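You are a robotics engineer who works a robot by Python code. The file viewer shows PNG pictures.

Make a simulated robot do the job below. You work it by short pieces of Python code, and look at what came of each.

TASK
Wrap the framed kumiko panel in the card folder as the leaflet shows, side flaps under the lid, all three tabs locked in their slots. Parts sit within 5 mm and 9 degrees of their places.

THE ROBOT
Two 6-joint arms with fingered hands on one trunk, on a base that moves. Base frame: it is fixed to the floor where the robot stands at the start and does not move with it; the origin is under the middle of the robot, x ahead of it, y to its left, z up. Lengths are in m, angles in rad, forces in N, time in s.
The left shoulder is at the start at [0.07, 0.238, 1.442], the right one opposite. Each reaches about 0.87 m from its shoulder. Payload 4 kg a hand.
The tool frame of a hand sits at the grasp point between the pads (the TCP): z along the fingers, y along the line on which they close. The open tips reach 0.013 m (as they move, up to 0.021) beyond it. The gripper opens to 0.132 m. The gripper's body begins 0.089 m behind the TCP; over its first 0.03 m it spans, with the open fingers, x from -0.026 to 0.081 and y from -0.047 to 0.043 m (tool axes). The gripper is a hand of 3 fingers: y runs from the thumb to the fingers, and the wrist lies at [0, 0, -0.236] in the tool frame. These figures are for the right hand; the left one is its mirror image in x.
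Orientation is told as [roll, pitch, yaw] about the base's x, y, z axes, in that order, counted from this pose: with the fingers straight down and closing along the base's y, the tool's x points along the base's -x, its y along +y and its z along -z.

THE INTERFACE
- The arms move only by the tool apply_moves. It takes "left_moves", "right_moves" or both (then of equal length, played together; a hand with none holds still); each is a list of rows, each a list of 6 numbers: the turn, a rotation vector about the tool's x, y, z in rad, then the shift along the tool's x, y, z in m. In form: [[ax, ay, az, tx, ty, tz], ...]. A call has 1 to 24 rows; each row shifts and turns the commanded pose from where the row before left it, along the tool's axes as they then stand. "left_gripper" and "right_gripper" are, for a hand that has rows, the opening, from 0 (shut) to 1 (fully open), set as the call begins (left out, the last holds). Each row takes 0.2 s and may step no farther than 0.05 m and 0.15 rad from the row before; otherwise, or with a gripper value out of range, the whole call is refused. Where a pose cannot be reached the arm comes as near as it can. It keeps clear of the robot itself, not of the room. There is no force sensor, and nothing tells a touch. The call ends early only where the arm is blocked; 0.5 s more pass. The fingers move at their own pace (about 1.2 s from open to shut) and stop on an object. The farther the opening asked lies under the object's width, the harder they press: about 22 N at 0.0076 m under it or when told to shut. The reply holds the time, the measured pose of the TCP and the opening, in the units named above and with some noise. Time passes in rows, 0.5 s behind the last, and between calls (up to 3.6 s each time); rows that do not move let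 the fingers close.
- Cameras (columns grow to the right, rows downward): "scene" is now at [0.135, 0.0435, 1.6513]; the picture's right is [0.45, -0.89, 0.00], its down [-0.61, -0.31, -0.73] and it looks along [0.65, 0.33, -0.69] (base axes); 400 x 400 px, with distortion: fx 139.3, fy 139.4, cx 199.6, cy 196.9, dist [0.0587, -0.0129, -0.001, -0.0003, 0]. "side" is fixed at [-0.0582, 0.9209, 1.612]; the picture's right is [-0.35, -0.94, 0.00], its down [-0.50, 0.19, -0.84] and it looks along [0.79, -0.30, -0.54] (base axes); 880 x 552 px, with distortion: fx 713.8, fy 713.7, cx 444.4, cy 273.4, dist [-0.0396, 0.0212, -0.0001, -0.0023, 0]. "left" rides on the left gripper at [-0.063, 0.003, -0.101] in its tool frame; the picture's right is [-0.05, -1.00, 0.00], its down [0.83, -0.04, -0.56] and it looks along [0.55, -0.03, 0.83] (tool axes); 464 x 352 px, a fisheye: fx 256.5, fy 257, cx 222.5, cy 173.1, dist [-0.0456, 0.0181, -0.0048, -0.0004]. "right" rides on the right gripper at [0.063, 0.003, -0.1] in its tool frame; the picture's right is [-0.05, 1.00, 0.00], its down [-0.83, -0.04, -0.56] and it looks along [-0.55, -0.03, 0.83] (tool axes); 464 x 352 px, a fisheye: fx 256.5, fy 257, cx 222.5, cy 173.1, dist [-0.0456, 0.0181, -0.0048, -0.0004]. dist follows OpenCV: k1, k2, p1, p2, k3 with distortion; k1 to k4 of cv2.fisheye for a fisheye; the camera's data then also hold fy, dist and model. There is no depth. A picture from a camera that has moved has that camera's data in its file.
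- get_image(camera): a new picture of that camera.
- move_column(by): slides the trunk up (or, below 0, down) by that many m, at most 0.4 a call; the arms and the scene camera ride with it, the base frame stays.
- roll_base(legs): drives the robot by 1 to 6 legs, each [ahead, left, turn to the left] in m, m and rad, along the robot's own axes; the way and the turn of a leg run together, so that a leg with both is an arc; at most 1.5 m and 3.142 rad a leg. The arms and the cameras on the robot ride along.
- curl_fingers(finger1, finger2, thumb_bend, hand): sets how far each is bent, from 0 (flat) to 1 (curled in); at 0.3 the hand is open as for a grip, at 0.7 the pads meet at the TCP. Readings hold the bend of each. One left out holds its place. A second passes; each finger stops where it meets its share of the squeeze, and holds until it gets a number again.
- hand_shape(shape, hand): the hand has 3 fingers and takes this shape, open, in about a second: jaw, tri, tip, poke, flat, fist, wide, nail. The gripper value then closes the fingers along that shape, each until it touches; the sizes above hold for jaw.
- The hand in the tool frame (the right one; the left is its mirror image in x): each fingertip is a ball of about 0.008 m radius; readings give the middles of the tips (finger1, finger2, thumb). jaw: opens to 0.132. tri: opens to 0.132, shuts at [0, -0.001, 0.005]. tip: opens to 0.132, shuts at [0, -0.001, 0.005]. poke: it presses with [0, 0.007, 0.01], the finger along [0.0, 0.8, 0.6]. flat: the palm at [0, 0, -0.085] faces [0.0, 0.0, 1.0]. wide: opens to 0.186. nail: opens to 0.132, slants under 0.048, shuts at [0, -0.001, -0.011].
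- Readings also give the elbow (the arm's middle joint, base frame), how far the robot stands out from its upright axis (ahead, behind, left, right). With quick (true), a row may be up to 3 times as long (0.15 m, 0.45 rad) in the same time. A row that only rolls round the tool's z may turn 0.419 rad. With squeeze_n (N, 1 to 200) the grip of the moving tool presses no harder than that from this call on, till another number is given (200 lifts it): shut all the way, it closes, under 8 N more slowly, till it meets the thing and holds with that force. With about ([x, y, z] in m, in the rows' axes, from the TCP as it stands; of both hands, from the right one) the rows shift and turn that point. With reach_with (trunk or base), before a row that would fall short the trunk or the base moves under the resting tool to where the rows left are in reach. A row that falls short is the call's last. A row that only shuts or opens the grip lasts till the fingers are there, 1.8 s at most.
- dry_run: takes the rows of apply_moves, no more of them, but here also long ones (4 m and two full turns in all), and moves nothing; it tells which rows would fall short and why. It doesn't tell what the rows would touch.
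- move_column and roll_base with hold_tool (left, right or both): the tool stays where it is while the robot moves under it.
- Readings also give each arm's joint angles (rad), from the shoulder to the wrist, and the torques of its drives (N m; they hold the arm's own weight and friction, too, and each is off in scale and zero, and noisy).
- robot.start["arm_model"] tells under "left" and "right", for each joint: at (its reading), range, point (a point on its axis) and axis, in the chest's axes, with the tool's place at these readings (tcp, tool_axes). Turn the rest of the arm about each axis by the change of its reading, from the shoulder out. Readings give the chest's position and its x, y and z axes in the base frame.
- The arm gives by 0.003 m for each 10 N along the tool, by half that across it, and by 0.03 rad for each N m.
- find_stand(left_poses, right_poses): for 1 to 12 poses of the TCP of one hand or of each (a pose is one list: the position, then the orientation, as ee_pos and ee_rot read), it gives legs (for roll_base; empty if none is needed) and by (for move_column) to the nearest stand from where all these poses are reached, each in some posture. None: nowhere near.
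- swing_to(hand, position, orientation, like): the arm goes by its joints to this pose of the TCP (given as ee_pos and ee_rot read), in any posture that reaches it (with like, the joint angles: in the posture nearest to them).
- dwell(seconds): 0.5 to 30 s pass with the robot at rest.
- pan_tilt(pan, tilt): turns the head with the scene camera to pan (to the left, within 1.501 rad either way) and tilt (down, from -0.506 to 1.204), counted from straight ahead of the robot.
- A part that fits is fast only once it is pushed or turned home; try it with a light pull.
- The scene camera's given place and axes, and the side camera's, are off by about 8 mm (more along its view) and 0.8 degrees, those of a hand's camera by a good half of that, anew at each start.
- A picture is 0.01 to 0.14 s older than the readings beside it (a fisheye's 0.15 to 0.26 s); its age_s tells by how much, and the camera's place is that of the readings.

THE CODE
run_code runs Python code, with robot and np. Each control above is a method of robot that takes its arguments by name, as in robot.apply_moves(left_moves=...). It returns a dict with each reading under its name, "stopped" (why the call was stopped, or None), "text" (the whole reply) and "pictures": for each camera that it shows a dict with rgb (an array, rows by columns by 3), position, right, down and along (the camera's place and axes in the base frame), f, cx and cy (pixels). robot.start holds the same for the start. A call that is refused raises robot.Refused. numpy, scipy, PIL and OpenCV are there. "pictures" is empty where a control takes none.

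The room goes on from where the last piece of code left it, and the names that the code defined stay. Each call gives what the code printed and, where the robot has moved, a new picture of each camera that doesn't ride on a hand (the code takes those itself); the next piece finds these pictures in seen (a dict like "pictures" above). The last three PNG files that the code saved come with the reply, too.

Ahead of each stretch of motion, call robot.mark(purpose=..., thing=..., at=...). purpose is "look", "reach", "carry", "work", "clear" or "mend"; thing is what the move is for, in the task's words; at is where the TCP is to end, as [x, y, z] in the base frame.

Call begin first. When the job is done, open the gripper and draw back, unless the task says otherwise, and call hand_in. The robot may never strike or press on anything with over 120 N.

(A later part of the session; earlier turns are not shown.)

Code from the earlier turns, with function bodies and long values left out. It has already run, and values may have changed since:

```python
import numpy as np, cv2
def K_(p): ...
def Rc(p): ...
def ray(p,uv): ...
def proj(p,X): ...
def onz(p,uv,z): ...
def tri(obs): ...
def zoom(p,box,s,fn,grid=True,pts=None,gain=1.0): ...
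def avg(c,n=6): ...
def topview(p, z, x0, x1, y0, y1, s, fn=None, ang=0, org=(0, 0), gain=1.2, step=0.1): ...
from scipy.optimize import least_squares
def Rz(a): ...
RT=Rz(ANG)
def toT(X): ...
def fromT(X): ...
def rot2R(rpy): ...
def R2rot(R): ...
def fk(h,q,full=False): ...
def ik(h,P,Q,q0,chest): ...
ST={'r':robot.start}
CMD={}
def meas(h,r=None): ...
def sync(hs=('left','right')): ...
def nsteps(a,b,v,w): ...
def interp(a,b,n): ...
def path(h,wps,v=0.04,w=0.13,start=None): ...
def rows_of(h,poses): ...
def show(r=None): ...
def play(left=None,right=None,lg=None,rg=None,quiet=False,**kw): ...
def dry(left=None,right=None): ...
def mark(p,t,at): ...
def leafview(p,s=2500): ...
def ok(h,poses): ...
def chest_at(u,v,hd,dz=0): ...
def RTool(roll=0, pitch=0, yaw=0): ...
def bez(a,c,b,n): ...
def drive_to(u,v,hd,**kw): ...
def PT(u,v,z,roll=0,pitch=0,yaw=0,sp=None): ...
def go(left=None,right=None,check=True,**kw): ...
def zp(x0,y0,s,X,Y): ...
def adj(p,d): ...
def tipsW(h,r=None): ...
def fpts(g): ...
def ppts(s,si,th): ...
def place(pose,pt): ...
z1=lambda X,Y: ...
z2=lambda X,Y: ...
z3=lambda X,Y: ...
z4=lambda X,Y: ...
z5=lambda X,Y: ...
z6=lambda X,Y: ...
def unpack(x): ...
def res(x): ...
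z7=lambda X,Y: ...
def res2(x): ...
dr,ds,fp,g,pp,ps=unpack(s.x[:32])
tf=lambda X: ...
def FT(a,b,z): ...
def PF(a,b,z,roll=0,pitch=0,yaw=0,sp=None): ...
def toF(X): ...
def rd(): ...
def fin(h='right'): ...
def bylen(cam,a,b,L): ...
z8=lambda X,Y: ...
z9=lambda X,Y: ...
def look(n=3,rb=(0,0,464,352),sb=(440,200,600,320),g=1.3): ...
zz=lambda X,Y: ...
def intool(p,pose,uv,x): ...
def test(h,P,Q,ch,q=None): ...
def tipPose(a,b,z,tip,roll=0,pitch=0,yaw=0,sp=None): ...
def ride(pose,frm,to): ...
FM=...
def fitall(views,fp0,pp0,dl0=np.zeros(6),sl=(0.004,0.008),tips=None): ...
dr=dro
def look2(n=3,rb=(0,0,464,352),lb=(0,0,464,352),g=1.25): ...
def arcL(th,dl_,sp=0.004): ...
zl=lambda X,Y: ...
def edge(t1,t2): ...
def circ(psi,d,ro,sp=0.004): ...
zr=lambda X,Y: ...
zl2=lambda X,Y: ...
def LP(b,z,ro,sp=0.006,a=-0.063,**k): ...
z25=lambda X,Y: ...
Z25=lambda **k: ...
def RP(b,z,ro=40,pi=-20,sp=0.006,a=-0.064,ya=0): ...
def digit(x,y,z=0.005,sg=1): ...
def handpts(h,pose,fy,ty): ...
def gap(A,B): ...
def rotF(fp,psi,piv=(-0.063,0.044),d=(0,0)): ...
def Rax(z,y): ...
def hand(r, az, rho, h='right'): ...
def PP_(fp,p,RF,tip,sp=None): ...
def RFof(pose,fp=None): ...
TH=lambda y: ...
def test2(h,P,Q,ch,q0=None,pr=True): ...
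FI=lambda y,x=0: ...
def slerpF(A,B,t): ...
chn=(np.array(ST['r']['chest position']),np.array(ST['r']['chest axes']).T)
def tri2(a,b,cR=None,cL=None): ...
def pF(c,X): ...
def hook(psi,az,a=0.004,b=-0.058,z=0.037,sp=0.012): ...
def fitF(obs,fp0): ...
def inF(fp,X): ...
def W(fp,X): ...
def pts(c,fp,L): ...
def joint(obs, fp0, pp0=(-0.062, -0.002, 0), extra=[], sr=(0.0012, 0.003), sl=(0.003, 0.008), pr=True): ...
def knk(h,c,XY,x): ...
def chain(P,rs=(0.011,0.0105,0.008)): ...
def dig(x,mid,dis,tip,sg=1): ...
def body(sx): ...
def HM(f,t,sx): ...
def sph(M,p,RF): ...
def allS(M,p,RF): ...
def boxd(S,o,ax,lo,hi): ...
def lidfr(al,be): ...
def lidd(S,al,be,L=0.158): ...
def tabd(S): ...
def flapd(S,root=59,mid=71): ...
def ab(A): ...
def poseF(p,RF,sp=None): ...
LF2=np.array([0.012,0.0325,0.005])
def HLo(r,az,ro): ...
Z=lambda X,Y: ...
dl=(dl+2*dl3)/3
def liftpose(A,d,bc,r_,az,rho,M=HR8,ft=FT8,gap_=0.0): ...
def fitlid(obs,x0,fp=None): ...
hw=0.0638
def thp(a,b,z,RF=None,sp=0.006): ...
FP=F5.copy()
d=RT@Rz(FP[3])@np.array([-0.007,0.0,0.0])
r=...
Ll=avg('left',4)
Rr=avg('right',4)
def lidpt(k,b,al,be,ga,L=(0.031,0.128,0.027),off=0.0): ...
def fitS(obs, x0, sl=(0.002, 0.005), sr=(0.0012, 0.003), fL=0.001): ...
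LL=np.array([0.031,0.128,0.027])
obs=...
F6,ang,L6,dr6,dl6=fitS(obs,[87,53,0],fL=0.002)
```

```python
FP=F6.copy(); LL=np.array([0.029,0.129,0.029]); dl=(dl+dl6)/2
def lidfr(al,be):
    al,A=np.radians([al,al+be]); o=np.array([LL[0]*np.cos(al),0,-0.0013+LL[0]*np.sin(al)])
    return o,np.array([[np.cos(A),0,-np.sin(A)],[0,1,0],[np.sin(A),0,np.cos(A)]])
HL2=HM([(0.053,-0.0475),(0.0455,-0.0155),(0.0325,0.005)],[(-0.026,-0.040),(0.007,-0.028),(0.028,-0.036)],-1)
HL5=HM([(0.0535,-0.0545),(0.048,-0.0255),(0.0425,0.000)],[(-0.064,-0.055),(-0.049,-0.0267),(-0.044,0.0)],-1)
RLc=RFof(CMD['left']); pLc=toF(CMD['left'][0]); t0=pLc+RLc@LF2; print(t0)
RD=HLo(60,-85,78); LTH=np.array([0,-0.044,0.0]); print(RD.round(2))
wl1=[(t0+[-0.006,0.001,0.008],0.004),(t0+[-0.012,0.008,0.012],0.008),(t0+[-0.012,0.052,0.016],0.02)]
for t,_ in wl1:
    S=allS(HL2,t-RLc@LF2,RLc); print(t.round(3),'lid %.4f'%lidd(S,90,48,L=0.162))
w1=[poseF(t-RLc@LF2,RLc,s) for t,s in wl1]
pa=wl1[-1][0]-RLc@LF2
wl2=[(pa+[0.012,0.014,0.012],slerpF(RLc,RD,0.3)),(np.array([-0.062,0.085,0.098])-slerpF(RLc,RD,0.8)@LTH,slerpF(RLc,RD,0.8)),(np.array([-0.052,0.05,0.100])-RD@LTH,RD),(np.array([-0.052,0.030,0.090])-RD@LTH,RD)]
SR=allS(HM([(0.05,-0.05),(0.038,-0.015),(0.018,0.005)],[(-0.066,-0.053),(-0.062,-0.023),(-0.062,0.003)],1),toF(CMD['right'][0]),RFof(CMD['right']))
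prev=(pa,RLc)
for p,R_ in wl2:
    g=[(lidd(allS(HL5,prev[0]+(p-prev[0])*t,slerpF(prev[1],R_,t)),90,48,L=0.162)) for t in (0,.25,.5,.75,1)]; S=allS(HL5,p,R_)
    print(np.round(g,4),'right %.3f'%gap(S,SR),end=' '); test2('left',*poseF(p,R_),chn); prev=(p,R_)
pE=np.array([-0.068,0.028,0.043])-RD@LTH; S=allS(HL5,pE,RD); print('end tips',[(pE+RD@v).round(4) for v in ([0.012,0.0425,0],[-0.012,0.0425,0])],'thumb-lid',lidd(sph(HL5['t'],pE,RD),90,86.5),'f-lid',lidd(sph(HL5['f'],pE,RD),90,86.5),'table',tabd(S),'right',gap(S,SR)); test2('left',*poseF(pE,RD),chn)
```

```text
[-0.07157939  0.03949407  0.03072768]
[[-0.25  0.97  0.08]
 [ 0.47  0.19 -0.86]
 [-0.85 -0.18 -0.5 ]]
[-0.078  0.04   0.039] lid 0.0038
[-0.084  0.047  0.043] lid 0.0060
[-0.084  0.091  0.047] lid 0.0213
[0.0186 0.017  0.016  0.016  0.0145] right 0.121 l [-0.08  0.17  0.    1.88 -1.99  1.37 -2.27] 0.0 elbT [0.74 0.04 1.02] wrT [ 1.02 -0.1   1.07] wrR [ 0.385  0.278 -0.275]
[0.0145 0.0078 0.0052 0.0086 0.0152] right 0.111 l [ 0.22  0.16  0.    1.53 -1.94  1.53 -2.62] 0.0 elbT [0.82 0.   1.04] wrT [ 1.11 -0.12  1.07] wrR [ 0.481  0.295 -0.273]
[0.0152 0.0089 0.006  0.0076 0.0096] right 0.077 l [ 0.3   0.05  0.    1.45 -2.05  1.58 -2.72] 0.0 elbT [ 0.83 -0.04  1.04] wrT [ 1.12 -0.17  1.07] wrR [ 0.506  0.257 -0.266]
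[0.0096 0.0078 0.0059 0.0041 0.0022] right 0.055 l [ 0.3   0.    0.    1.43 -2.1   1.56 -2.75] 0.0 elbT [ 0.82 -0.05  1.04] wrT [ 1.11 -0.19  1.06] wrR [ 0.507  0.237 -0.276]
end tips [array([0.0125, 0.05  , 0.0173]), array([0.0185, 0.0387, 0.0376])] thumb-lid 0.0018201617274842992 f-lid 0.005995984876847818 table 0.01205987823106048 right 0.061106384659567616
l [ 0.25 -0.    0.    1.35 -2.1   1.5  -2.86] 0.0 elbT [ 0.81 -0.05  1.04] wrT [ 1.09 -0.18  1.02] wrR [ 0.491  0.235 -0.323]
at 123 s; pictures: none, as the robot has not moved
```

```python
cS=adj(seen['side'],ds); cSc=seen['scene']
Bq=onz(cS,np.array([519.5,446.]),0.8605)[0]; print('leaflet bottom right',toT(Bq).round(3))
X,e=tri([(cS,np.array([424.,261.])),(cSc,np.array([129.5,231.]))]); print('top right',toT(X).round(3),e); Tq=X
X2=onz(cSc,np.array([151.,253.5]),0.8605)[0]; print('rear foot',toT(X2).round(3))
def leafgap(P,Q):
    q=test2('left',P,Q,chn,pr=False); _,_,pt=ik('left',P,Q,q,chn); el,wr,sh=toT(pt[3]),toT(pt[5]),toT(pt[1])
    A=np.array([np.r_[el,0.075]]+[np.r_[el+(wr-el)*t,0.055] for t in np.linspace(0.2,1,6)]+[np.r_[el+(sh-el)*t,0.06] for t in (0.3,0.6)])
    B=np.array([np.r_[toT(Bq)+(toT(Tq)-toT(Bq))*t,0] for t in np.linspace(0,1,15)]+[np.r_[toT(X2)+(toT(Tq)-toT(X2))*t,0] for t in np.linspace(0,1,15)])
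    return 'leaf %.3f elbow %s j %s'%(gap(A,B),el.round(2),q.round(2))
print(leafgap(*CMD['left']))
RD=HLo(54,-82,76); Ra=HLo(54,-68,57); Rb=HLo(46,-70,62); Rc_=HLo(46,-78,70)
wl1=[(t0+[-0.006,0.001,0.008],RLc,0.004),(t0+[-0.012,0.008,0.012],RLc,0.008),(t0+[-0.012,0.054,0.018],Ra,0.02)]
for t,R_,_ in wl1:
    S=allS(HL2,t-R_@LF2,R_); print(t.round(3),'lid %.4f'%lidd(S,90,48,L=0.162),leafgap(*poseF(t-R_@LF2,R_)))
w1=[poseF(t-R_@LF2,R_,s) for t,R_,s in wl1]; pa=wl1[-1][0]-Ra@LF2
wl2=[(pa+[0.012,0.016,0.012],Rb),(np.array([-0.062,0.088,0.100])-Rc_@LTH,Rc_),(np.array([-0.050,0.05,0.102])-RD@LTH,RD),(np.array([-0.050,0.025,0.092])-RD@LTH,RD)]
prev=(pa,Ra)
for p,R_ in wl2:
    g=[(lidd(allS(HL5,prev[0]+(p-prev[0])*t,slerpF(prev[1],R_,t)),90,48,L=0.162)) for t in (0,.25,.5,.75,1)]; S=allS(HL5,p,R_)
    print(np.round(g,4),'right %.3f'%gap(S,SR),leafgap(*poseF(p,R_))); prev=(p,R_)
pE=np.array([-0.068,0.022,0.0425])-RD@LTH; S=allS(HL5,pE,RD); print('end tips',[(pE+RD@v).round(4) for v in ([0.012,0.0425,0],[-0.012,0.0425,0])],'thumb-lid',lidd(sph(HL5['t'],pE,RD),90,86.5),'table',tabd(S),'right',gap(S,SR),leafgap(*poseF(pE,RD)))
```

```text
leaflet bottom right [0.81 0.06 0.86]
top right [0.962 0.053 1.117] [array([0.8, 0.7]), array([ 0. , -0.4])]
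rear foot [0.997 0.047 0.86 ]
leaf 0.115 elbow [ 0.68 -0.03  1.02] j [-0.14 -0.12  0.    1.86 -2.28  1.33 -2.2 ]
[-0.078  0.04   0.039] lid 0.0038 leaf 0.116 elbow [ 0.67 -0.03  1.02] j [-0.16 -0.13  0.    1.9  -2.29  1.34 -2.19]
[-0.084  0.047  0.043] lid 0.0060 leaf 0.109 elbow [ 0.67 -0.02  1.02] j [-0.17 -0.1   0.    1.93 -2.27  1.35 -2.17]
[-0.084  0.093  0.049] lid 0.0204 leaf 0.074 elbow [0.7  0.01 1.02] j [-0.14  0.04  0.    1.98 -2.25  1.42 -2.1 ]
[0.0181 0.015  0.0126 0.0109 0.0099] right 0.116 leaf 0.078 elbow [ 0.73 -0.    1.02] j [-0.03  0.03  0.    2.   -2.37  1.59 -2.11]
[0.0099 0.0071 0.0048 0.01   0.0186] right 0.114 leaf 0.038 elbow [ 0.81 -0.02  1.04] j [ 0.23  0.1   0.    1.69 -2.26  1.65 -2.38]
[0.0186 0.0118 0.0085 0.0101 0.0125] right 0.077 leaf 0.056 elbow [ 0.82 -0.05  1.04] j [ 0.29  0.03  0.    1.55 -2.18  1.6  -2.6 ]
[0.0125 0.0106 0.0087 0.0069 0.005 ] right 0.050 leaf 0.077 elbow [ 0.81 -0.07  1.04] j [ 0.28 -0.04  0.    1.52 -2.25  1.58 -2.62]
end tips [array([0.0096, 0.0522, 0.0162]), array([0.0172, 0.0395, 0.035 ])] thumb-lid 0.0013210943282733721 table 0.010950484214822372 right 0.05635107656222139 leaf 0.081 elbow [ 0.79 -0.06  1.03] j [ 0.21 -0.05  0.    1.45 -2.26  1.5  -2.72]
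at 123 s; pictures: none, as the robot has not moved
```

```python
mark('clear','side flaps',w1[-1][0])
go(left=w1); fin('left'); fin('right'); Rr,Ll=look2()
```

```text
left T [ 0.9785 -0.3113  0.9384] err mm [1.8 0.2 1. ] rot err [ 0.003  0.001 -0.001] w 0.0286 q [-0.14  0.03  0.    2.   -2.26  1.43 -2.09] elbow [0.7  0.01 1.02]
right T [ 0.9764 -0.4507  0.9215] err mm [ 0.6 -2.2  2.2] rot err [-0.001  0.002  0.004] w 0.0633 q [ 0.3   0.06  0.    1.36  1.11 -1.68 -0.58] elbow [ 0.61 -0.5   1.04]
t 125.5 stopped None
tcpF [-0.0966  0.0753  0.0751] cmdF [-0.0982  0.0744  0.0741] tips [[-0.0122, 0.0335, 0.0057], [0.0121, 0.0275, 0.0053], [0.0008, 0.0278, -0.0359]] tq [6.49, -0.47, 0.92, 8.62, 0.42, -0.32, -0.07]
 tipsF [[-0.0645, 0.0884, 0.0652], [-0.0853, 0.0912, 0.0517], [-0.0897, 0.1194, 0.0835]]
tcpF [-0.0421 -0.0531  0.0582] cmdF [-0.0436 -0.0514  0.056 ] tips [[0.0123, 0.0163, 0.005], [-0.0112, 0.0157, 0.0062], [0.0003, -0.0612, 0.0039]] tq [13.27, 0.0, 0.0, 6.15, 0.28, -0.18, 0.03]
 tipsF [[-0.0366, -0.0387, 0.0725], [-0.0232, -0.0468, 0.0549], [-0.0916, -0.07, 0.0262]]
at 126 s; pictures: scene, side, a.png, b.png
```

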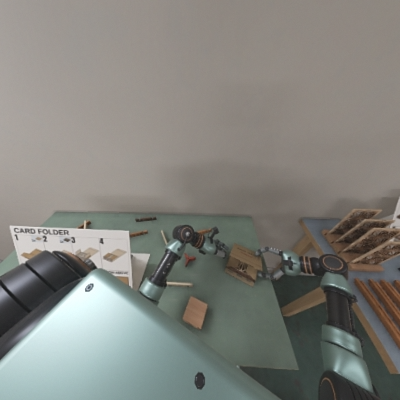

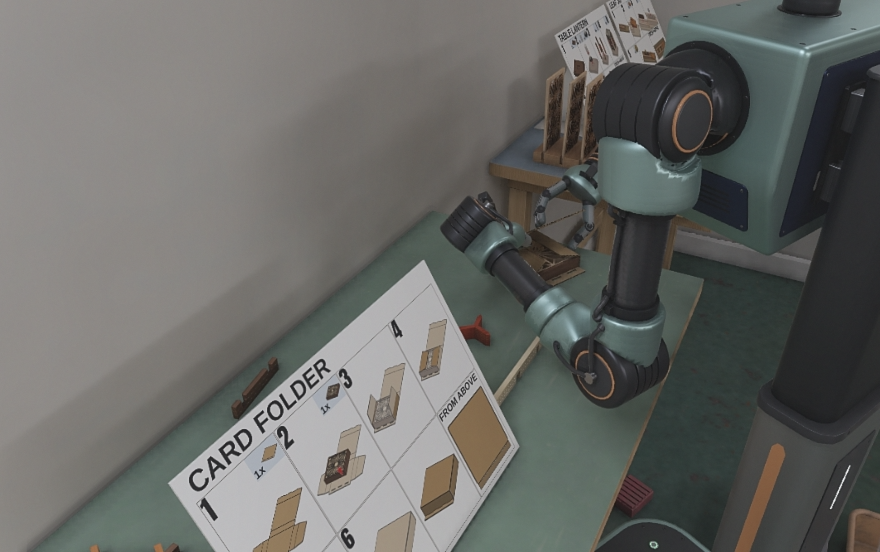

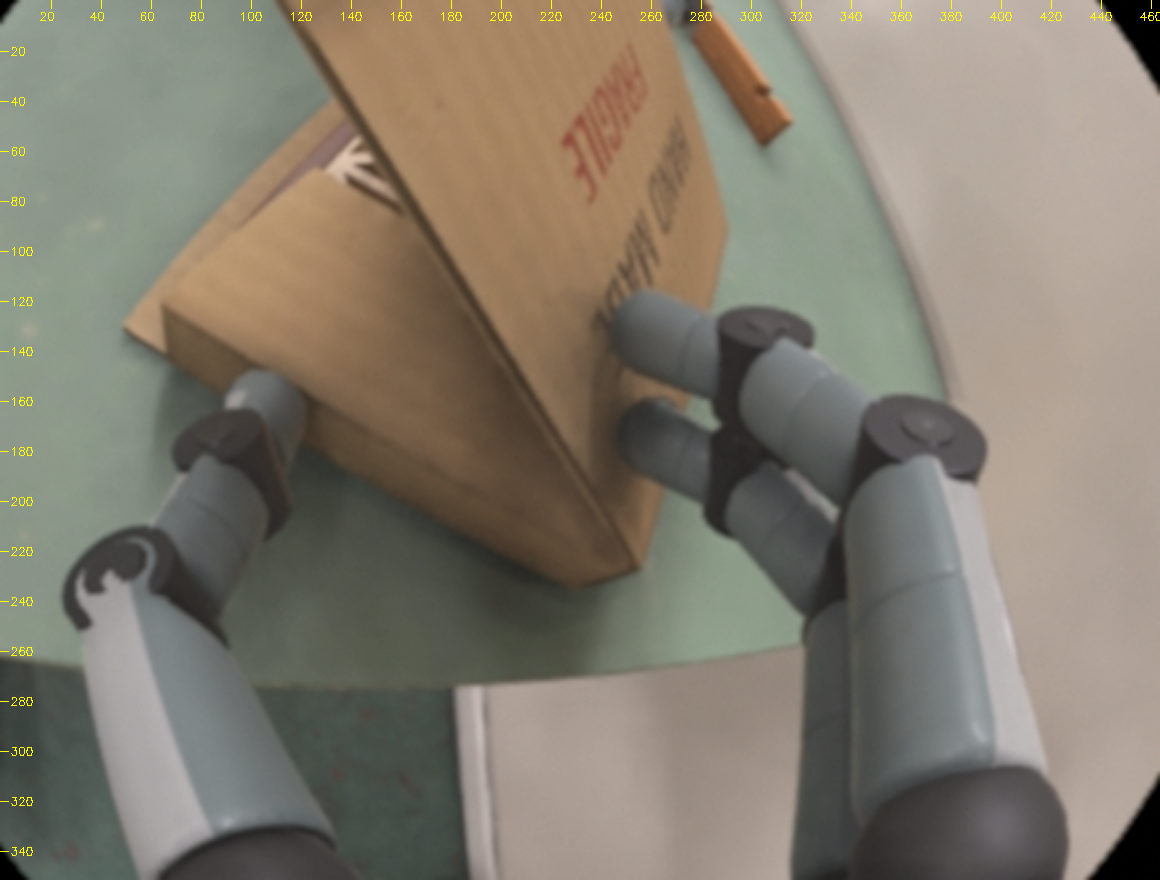

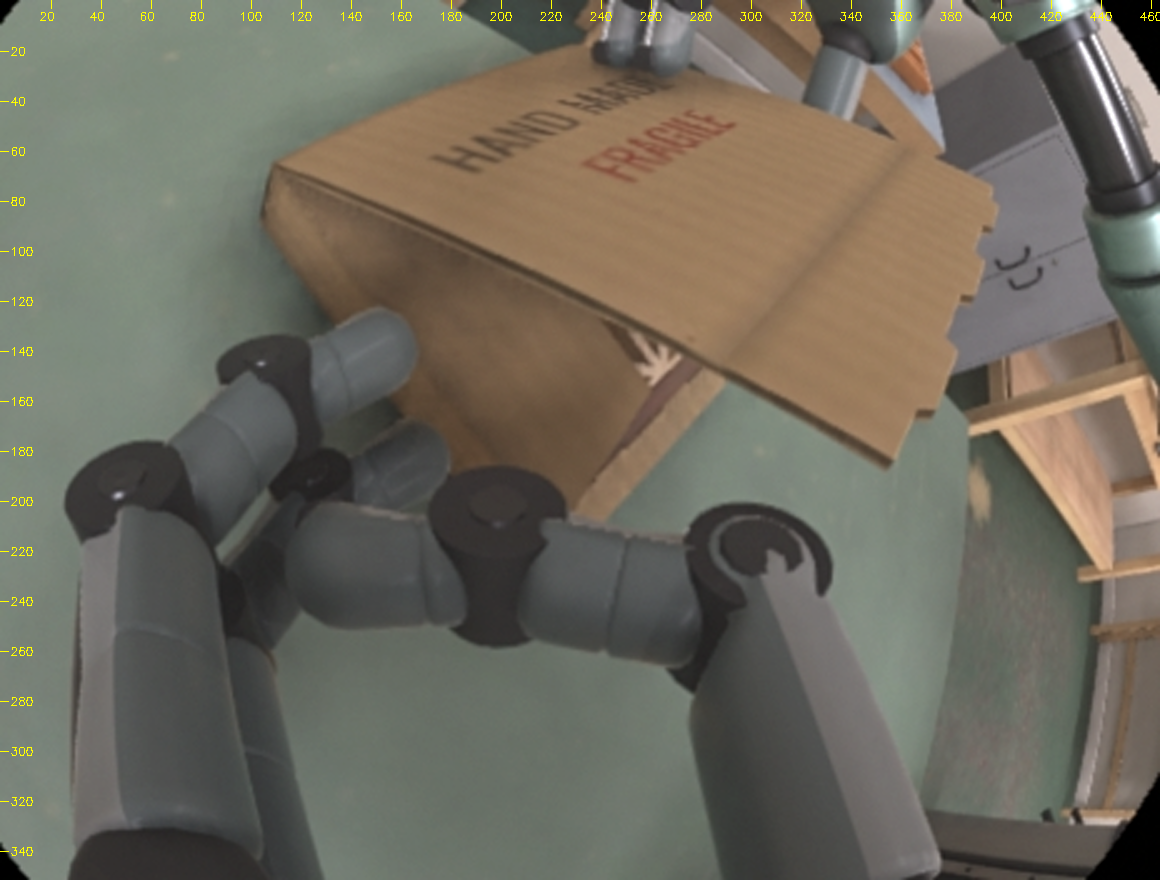

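```python
wl2=[(pa+[0.012,0.016,0.012],Rb,0.02),(np.array([-0.062,0.088,0.098])-Rc_@LTH,Rc_,0.03),(np.array([-0.052,0.048,0.098])-RD@LTH,RD,0.025),
     (np.array([-0.054,0.022,0.082])-RD@LTH,RD,0.02),(np.array([-0.060,0.018,0.064])-RD@LTH,RD,0.008),(np.array([-0.063,0.018,0.049])-RD@LTH,RD,0.006),(np.array([-0.0665,0.018,0.0405])-RD@LTH,RD,0.004)]
w2=[poseF(p,R_,s) for p,R_,s in wl2]
print(len(path('left',w2)))
mark('work','lid',w2[-1][0])
go(left=w2,lg=0.52); fin('left'); fin('right'); Rr,Ll=look2()
```

```text
18
left T [ 1.0277 -0.3817  0.8951] err mm [ 2.  -0.2 -0.1] rot err [ 0.004  0.001 -0.002] w 0.0678 q [ 0.21 -0.06  0.    1.46 -2.28  1.5  -2.72] elbow [ 0.79 -0.06  1.03]
right T [ 0.9753 -0.4507  0.9209] err mm [-0.5 -2.1  1.6] rot err [-0.     0.003  0.004] w 0.0632 q [ 0.29  0.06  0.    1.36  1.11 -1.68 -0.58] elbow [ 0.62 -0.5   1.04]
t 129.6 stopped None
tcpF [-0.0232  0.0308  0.0318] cmdF [-0.0251  0.0301  0.0319] tips [[-0.0122, 0.0424, 0.0038], [0.0119, 0.042, 0.0034], [0.0, -0.0441, 0.0015]] tq [12.25, -2.28, 0.57, 8.6, 0.39, -0.02, -0.08]
 tipsF [[0.021, 0.0329, 0.0308], [0.0129, 0.0459, 0.0122], [-0.0646, 0.0175, 0.0396]]
tcpF [-0.0432 -0.0535  0.0576] cmdF [-0.0436 -0.0514  0.056 ] tips [[0.0123, 0.0163, 0.005], [-0.0118, 0.0133, 0.0044], [0.0003, -0.0612, 0.0039]] tq [15.05, 0.09, 0.04, 7.09, 0.77, -0.02, 0.0]
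 tipsF [[-0.0377, -0.0391, 0.0719], [-0.0257, -0.0498, 0.0536], [-0.0927, -0.0704, 0.0256]]
at 130 s; pictures: scene, side, a.png, b.png
```

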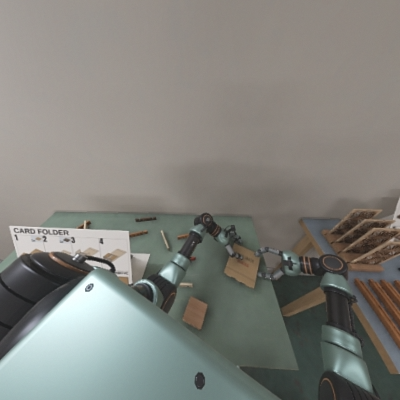

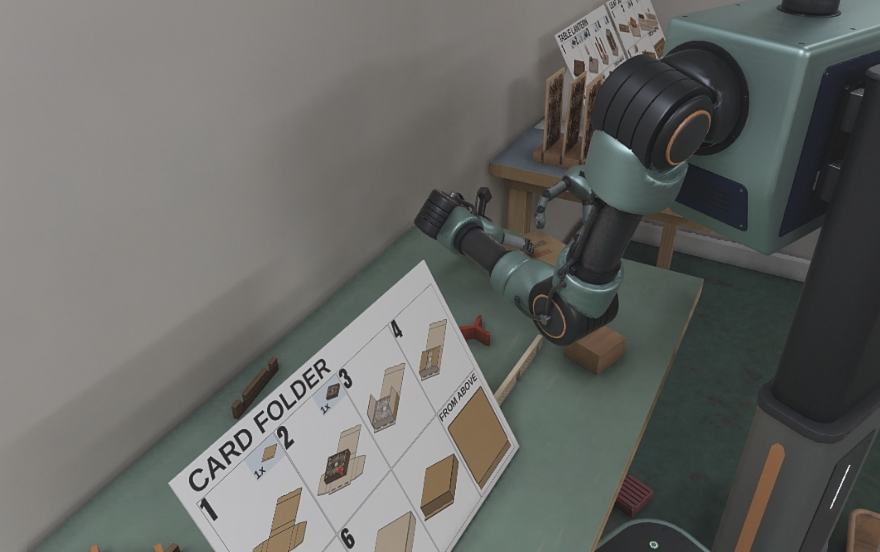

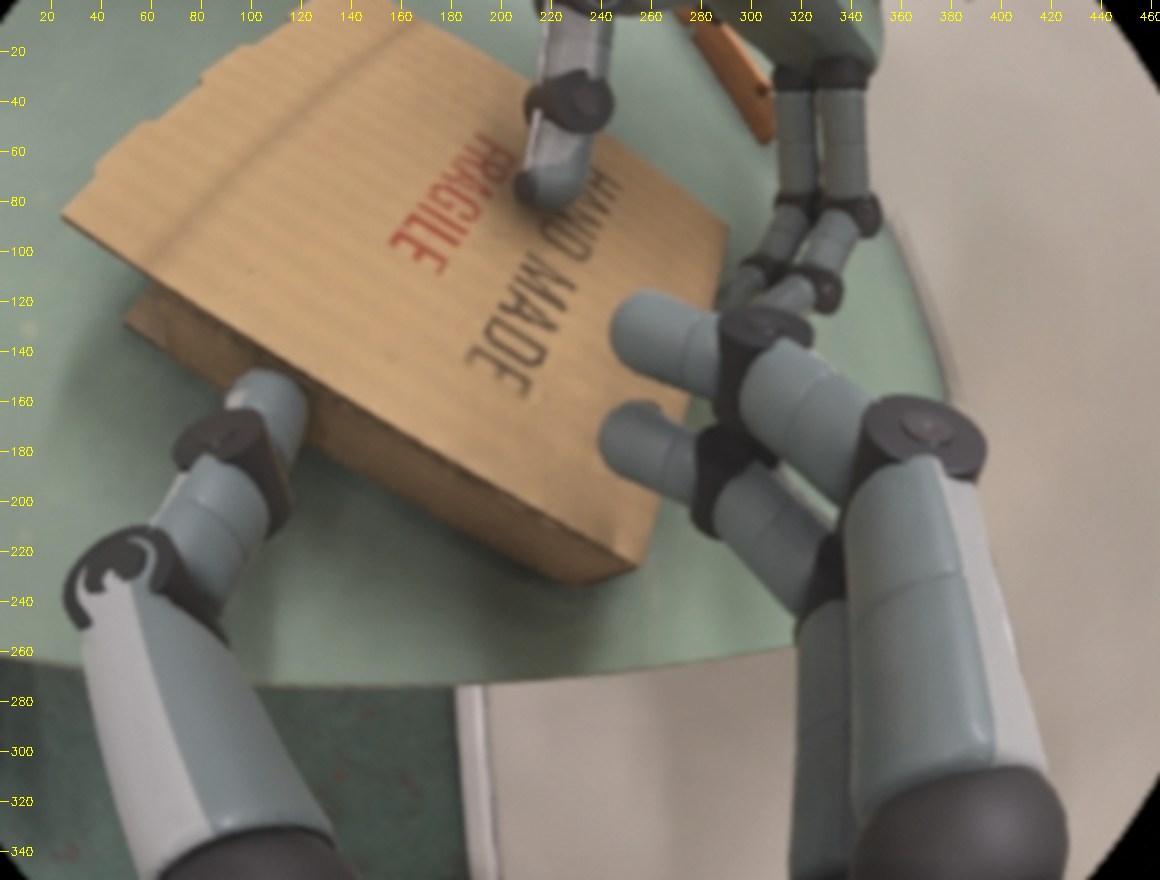

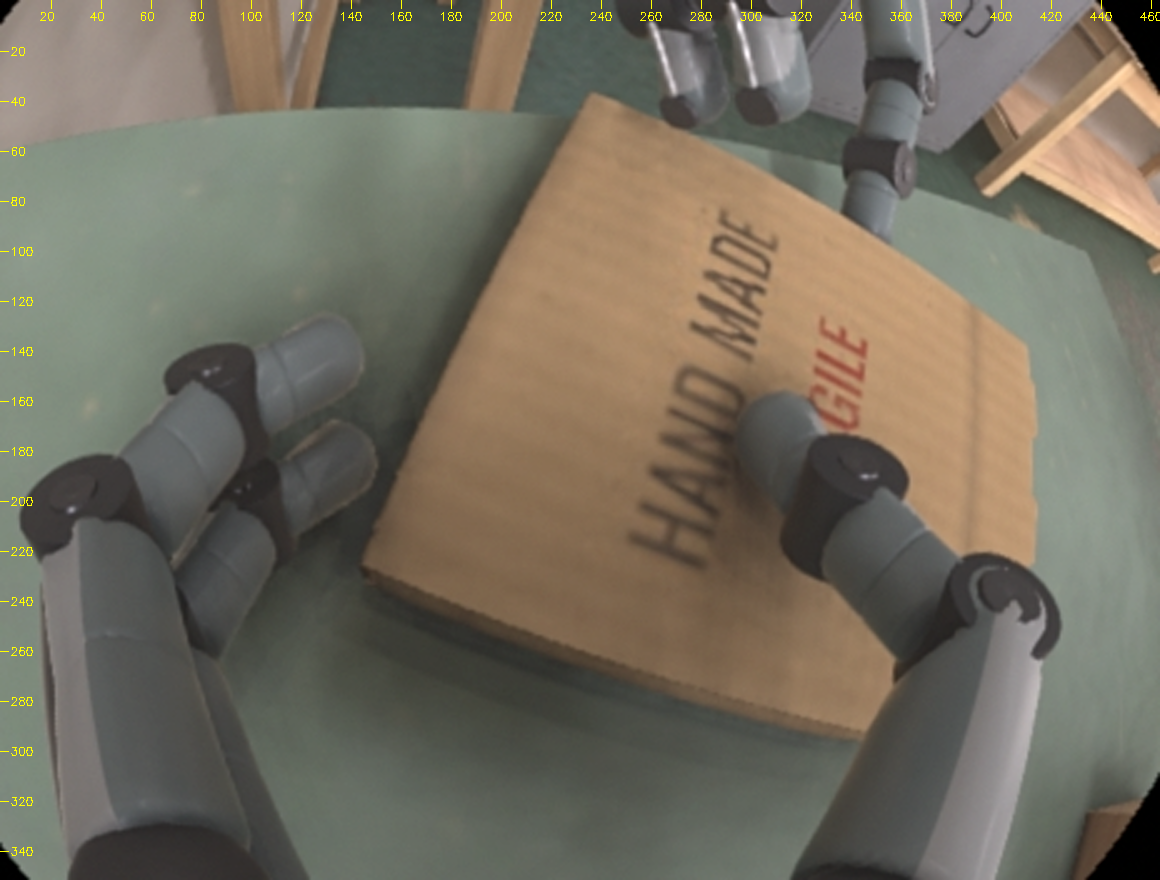

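```python
obs=[('left',Ll,(1,hw),Z(362,566)),('left',Ll,(1,-hw),Z(593,92)),('left',Ll,(2,-hw),Z(975,305)),('left',Ll,(3,-hw),Z(1028,346)),
('right',Rr,FM['lipR'],Z(124,323)),('right',Rr,(1,-hw),Z(640,566)),('right',Rr,(1,hw),Z(728,230)),('right',Rr,(2,-hw),Z(145,268)),('right',Rr,(2,hw),Z(425,20)),('right',Rr,(3,-hw),Z(62,213)),('right',Rr,(0,-0.0645,-0.002),Z(580,586))]
F7,ang,L7,dr7,dl7=fitS(obs,[90,87,0],fL=0.001)
print(inF(F7,tipsW('left')).round(4),inF(F7,tipsW('right')).round(4))
cR=adj(Rr,dr7); cL=adj(Ll,dl7); FPs=FP.copy(); FP=F7.copy()
print('L thumb by cams',tri2((548,183),(778,435),cR,cL)); print('L f2',tri2((735,297),(342,455),cR,cL)); print('R f',tri2((652,330),(775,88),cR,cL))
zoom(avg('right',5),(10,0,200,190),6,'a.png',gain=1.25)
```

```text
F [ 1.0358 -0.4206  0.8633 -0.4365] angles [94.5 84.2  1.1] L [0.0294 0.128  0.0286] res [[-0.0, -0.5], [-0.6, 1.1], [0.3, -0.6], [0.7, 0.2], [1.0, -2.0], [-0.1, -0.0], [0.6, -0.7], [0.6, 0.6], [-1.9, -0.8], [-0.1, 0.4], [-0.5, 1.3]]
dr+ [-0.0003 -0.0008 -0.0002  0.0022  0.0005  0.    ] dl+ [-0.0016 -0.0015  0.0008 -0.0012  0.0026 -0.0017]
[[ 0.0203  0.0349  0.0308]
 [ 0.0119  0.0478  0.0122]
 [-0.0649  0.0178  0.0396]] [[-0.0369 -0.0383  0.0719]
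 [-0.0248 -0.0487  0.0536]
 [-0.0913 -0.0707  0.0256]]
L thumb by cams (array([-0.0634,  0.0146,  0.0389]), array([0.2, 0.3, 0.2, 0.1]))
L f2 (array([0.0116, 0.0455, 0.0197]), array([-0.6, -0.4, -0.3, -0.3]))
R f (array([-0.0359, -0.0407,  0.0704]), array([-0.2, -0.1, -0.2, -0.2]))
at 130 s; pictures: a.png
```

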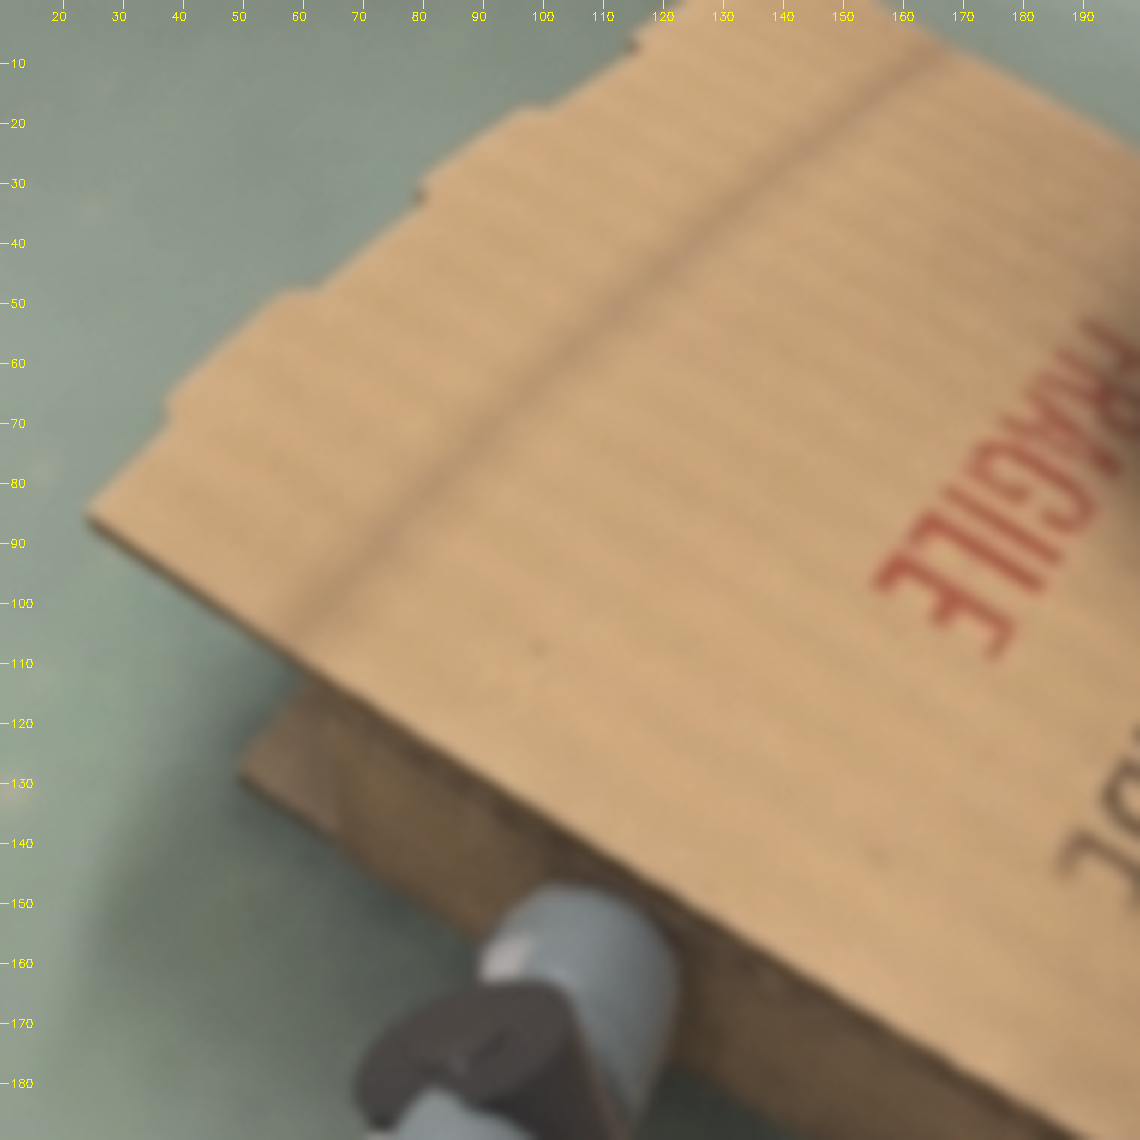

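```python
RW=hand(60,68,55); Rn=RFof(CMD['right'])
def ball(g,r,zh,ah=-0.1295):
    g=np.radians(g); return ah-r*np.cos(g)-0.0095*np.sin(g), zh-r*np.sin(g)+0.0095*np.cos(g)
bb=-0.012
w=[thp(-0.100,-0.082,0.036,slerpF(Rn,RW,0.15),0.015),thp(-0.130,-0.068,0.054,slerpF(Rn,RW,0.6),0.025),thp(-0.151,-0.028,0.052,RW,0.025),thp(-0.152,bb,0.042,RW,0.012)]
for g,r_,zh in [(0,0.0225,0.028),(18,0.0225,0.027),(36,0.023,0.027),(52,0.0235,0.027)]:
    a_,z_=ball(g,r_,zh); w.append(thp(a_,bb,z_-0.001,RW,0.006)); print(g,round(a_,4),round(z_,4))
HRn=HM([(0.05,-0.05),(0.037,-0.015),(0.015,0.005)],[(-0.066,-0.053),(-0.062,-0.023),(-0.062,0.003)],1)
SL=allS(HL5,toF(CMD['left'][0]),RFof(CMD['left']))
for p in w:
    S=allS(HRn,toF(p[0]),RFof(p)); print('left %.3f tab %.3f f-lid %.3f'%(gap(S,SL),tabd(S),lidd(sph(HRn['f'],toF(p[0]),RFof(p)),92,85,L=0.128)))
mark('work','front wall',w[-1][0])
go(left=[(CMD['left'][0]+[0,0,0.0015],CMD['left'][1],0.001)],right=w); fin('right'); fin('left'); Rr,Ll=look2()
```

```text
0 -0.152 0.0375
18 -0.1538 0.0291
36 -0.1537 0.0212
52 -0.1515 0.0143
left 0.070 tab 0.031 f-lid 0.026
left 0.076 tab 0.049 f-lid 0.043
left 0.054 tab 0.047 f-lid 0.040
left 0.035 tab 0.037 f-lid 0.030
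left 0.032 tab 0.031 f-lid 0.024
left 0.029 tab 0.023 f-lid 0.016
left 0.027 tab 0.015 f-lid 0.008
left 0.022 tab 0.008 f-lid 0.001
left T [ 1.0269 -0.3823  0.8964] err mm [ 1.3 -0.9 -0.3] rot err [ 0.002  0.001 -0.004] w 0.0686 q [ 0.22 -0.06  0.    1.46 -2.28  1.5  -2.72] elbow [ 0.79 -0.06  1.04]
right T [ 0.9383 -0.3949  0.911 ] err mm [-0.7 -0.3  1.9] rot err [0.005 0.006 0.003] w 0.0621 q [-0.17 -0.09  0.    1.87  0.9  -1.33 -0.31] elbow [ 0.5  -0.4   1.02]
t 133.0 stopped None
tcpF [-0.0993 -0.0179  0.0477] cmdF [-0.0988 -0.0173  0.0458] tips [[0.0123, 0.0163, 0.005], [-0.0118, 0.0133, 0.0044], [0.0, -0.0611, 0.0038]] tq [6.6, -2.6, 0.02, 6.52, 0.08, 0.4, -0.11]
 tipsF [[-0.0881, -0.0072, 0.062], [-0.0819, -0.0218, 0.0436], [-0.1513, -0.0124, 0.0158]]
tcpF [-0.0242  0.031   0.0331] cmdF [-0.0257  0.0312  0.0334] tips [[-0.0122, 0.0424, 0.0038], [0.0119, 0.042, 0.0034], [0.0008, -0.0433, 0.0023]] tq [12.81, -1.16, 0.41, 8.46, 0.54, -0.12, 0.02]
 tipsF [[0.0199, 0.0338, 0.0321], [0.0116, 0.0467, 0.0135], [-0.0648, 0.0169, 0.0396]]
at 133 s; pictures: scene, side, a.png, b.png
```

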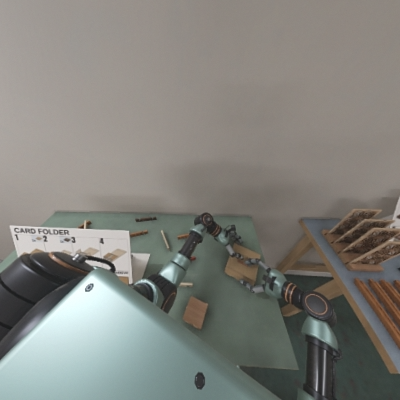

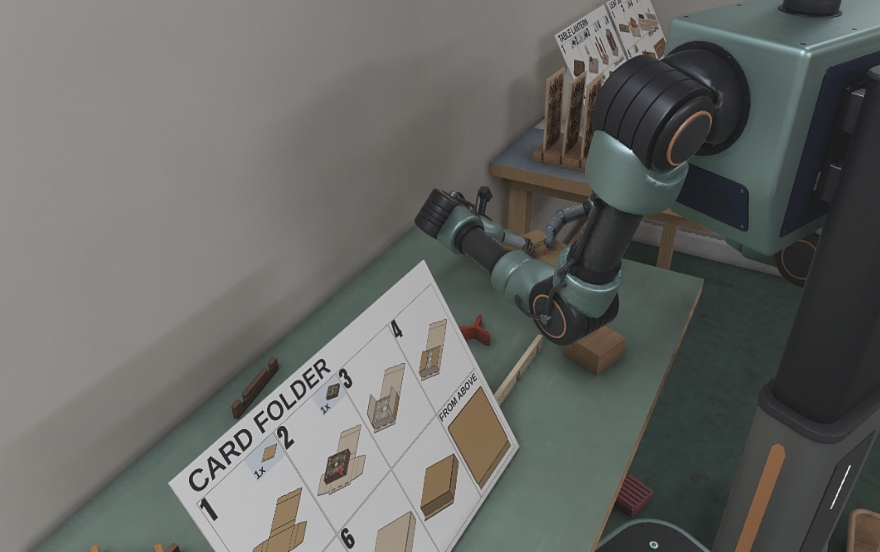

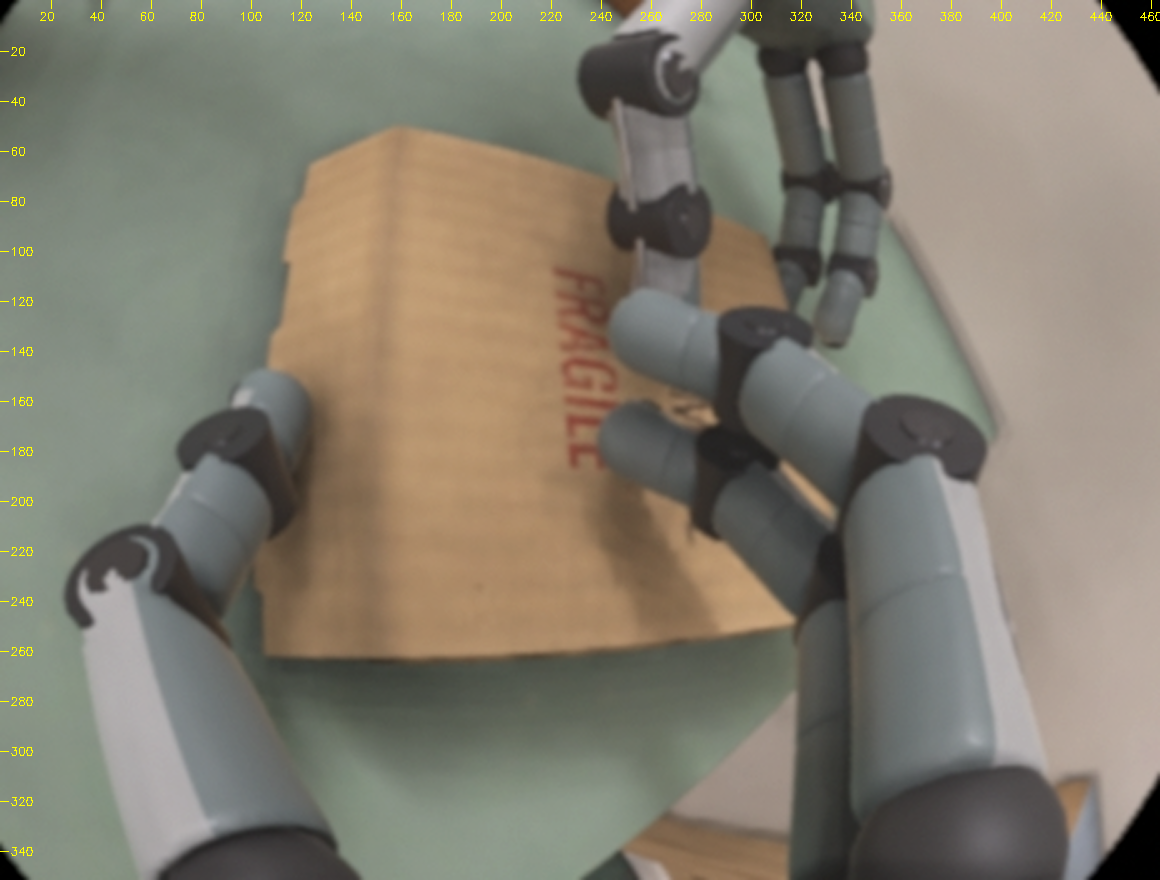

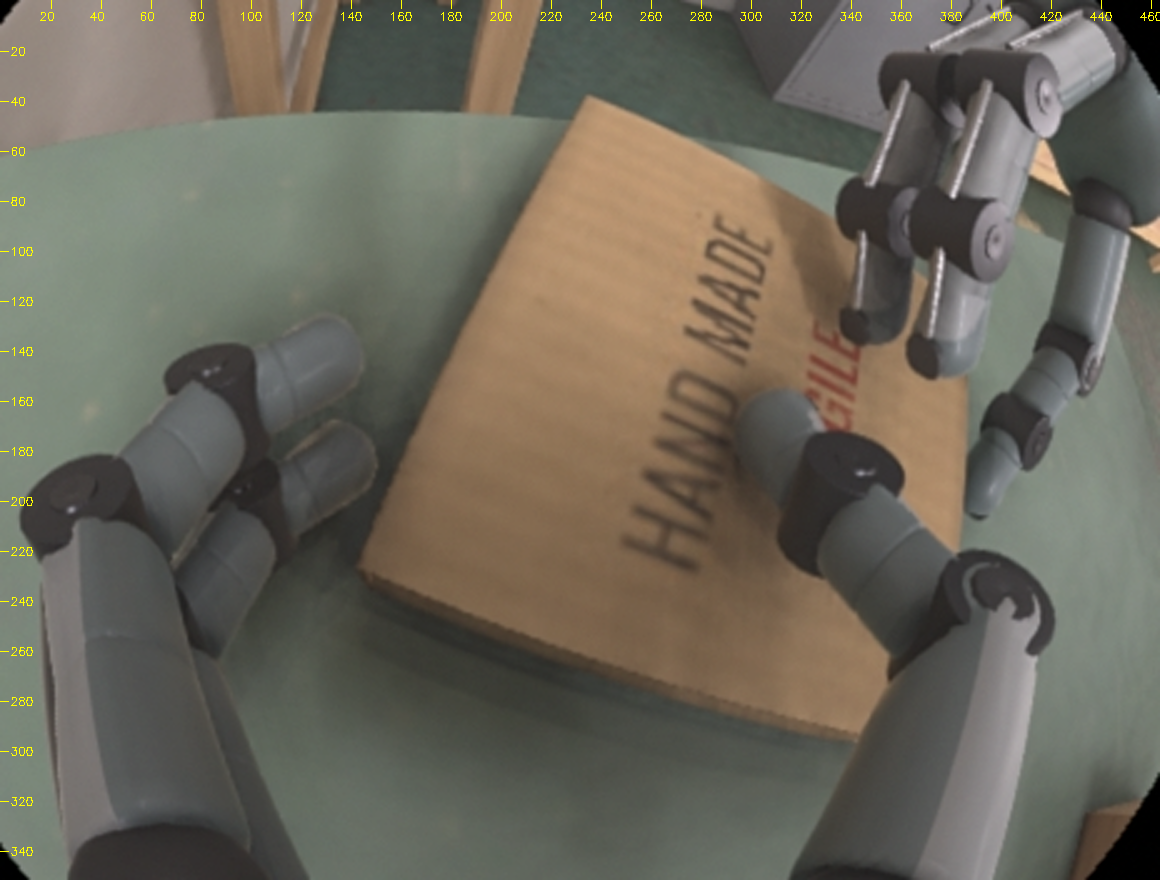

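```python
obs=[('left',Ll,(1,hw),Z(360,570)),('left',Ll,(1,-hw),Z(587,95)),('right',Rr,(3,-hw),Z(263,655)),('right',Rr,(3,hw),Z(310,163)),('right',Rr,(2,-hw),Z(380,659)),('right',Rr,(2,hw),Z(402,126)),('right',Rr,(1,hw),Z(765,236))]
F8,ang,L8,dr8,dl8=fitS(obs,[93,86,50],fL=0.0006); print(inF(F8,tipsW('right')).round(4)); print('hinge',lidpt(2,0,*ang,L=L8),'end',lidpt(3,0,*ang,L=L8))
w=[thp(-0.1495,bb,0.0165,hand(60,67,48),0.003),thp(-0.1465,bb,0.018,hand(60,66,39),0.003),thp(-0.143,bb,0.0175,hand(60,65,30),0.003),thp(-0.140,bb,0.017,hand(60,64,22),0.003)]
mark('work','front wall',w[-1][0])
go(right=w); fin('right'); fin('left'); Rr,Ll=look2()
```

```text
F [ 1.0439 -0.4229  0.8633 -0.4326] angles [109.8  70.4  45.1] L [0.029  0.1282 0.0289] res [[-0.1, -0.3], [-0.0, 0.6], [0.2, 0.4], [-0.5, 0.1], [0.3, -0.8], [-1.5, -0.6], [1.6, 0.6]]
dr+ [-0.0001 -0.0006 -0.0012  0.001   0.0003 -0.0008] dl+ [-0.0023 -0.0003  0.003  -0.002  -0.0014  0.0011]
[[-0.0964 -0.0082  0.062 ]
 [-0.0902 -0.0228  0.0436]
 [-0.1596 -0.0131  0.0158]]
hinge [-0.13798649  0.          0.02570214] end [-0.15830994  0.          0.00520552]
left T [ 1.0276 -0.3822  0.8963] err mm [ 1.9 -0.7 -0.4] rot err [ 0.002 -0.001 -0.002] w 0.0688 q [ 0.22 -0.06  0.    1.46 -2.28  1.5  -2.72] elbow [ 0.79 -0.06  1.04]
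right T [ 0.9369 -0.3789  0.9311] err mm [-1.6 -4.7 -0.7] rot err [ 0.06   0.049 -0.03 ] w 0.0632 q [-0.23 -0.19  0.    1.98  0.78 -1.34 -0.76] elbow [ 0.5  -0.36  1.03]
t 136.2 stopped None
tcpF [-0.1073 -0.0039  0.0678] cmdF [-0.1078  0.001   0.0685] tips [[0.0123, 0.0163, 0.005], [-0.0118, 0.0133, 0.0044], [0.0004, -0.0615, 0.0037]] tq [6.91, -4.27, 0.07, 7.15, 0.43, 0.52, -0.04]
 tipsF [[-0.1043, 0.0106, 0.0827], [-0.0893, -0.0046, 0.0712], [-0.1432, -0.0136, 0.0187]]
tcpF [-0.0237  0.0313  0.033 ] cmdF [-0.0257  0.0312  0.0334] tips [[-0.0122, 0.0424, 0.0038], [0.0122, 0.0429, 0.0028], [0.0008, -0.0433, 0.0023]] tq [11.85, -1.47, 0.27, 8.02, 0.59, 0.33, 0.03]
 tipsF [[0.0205, 0.0343, 0.032], [0.0128, 0.0481, 0.0134], [-0.0642, 0.0172, 0.0395]]
at 136 s; pictures: scene, side, a.png, b.png
```

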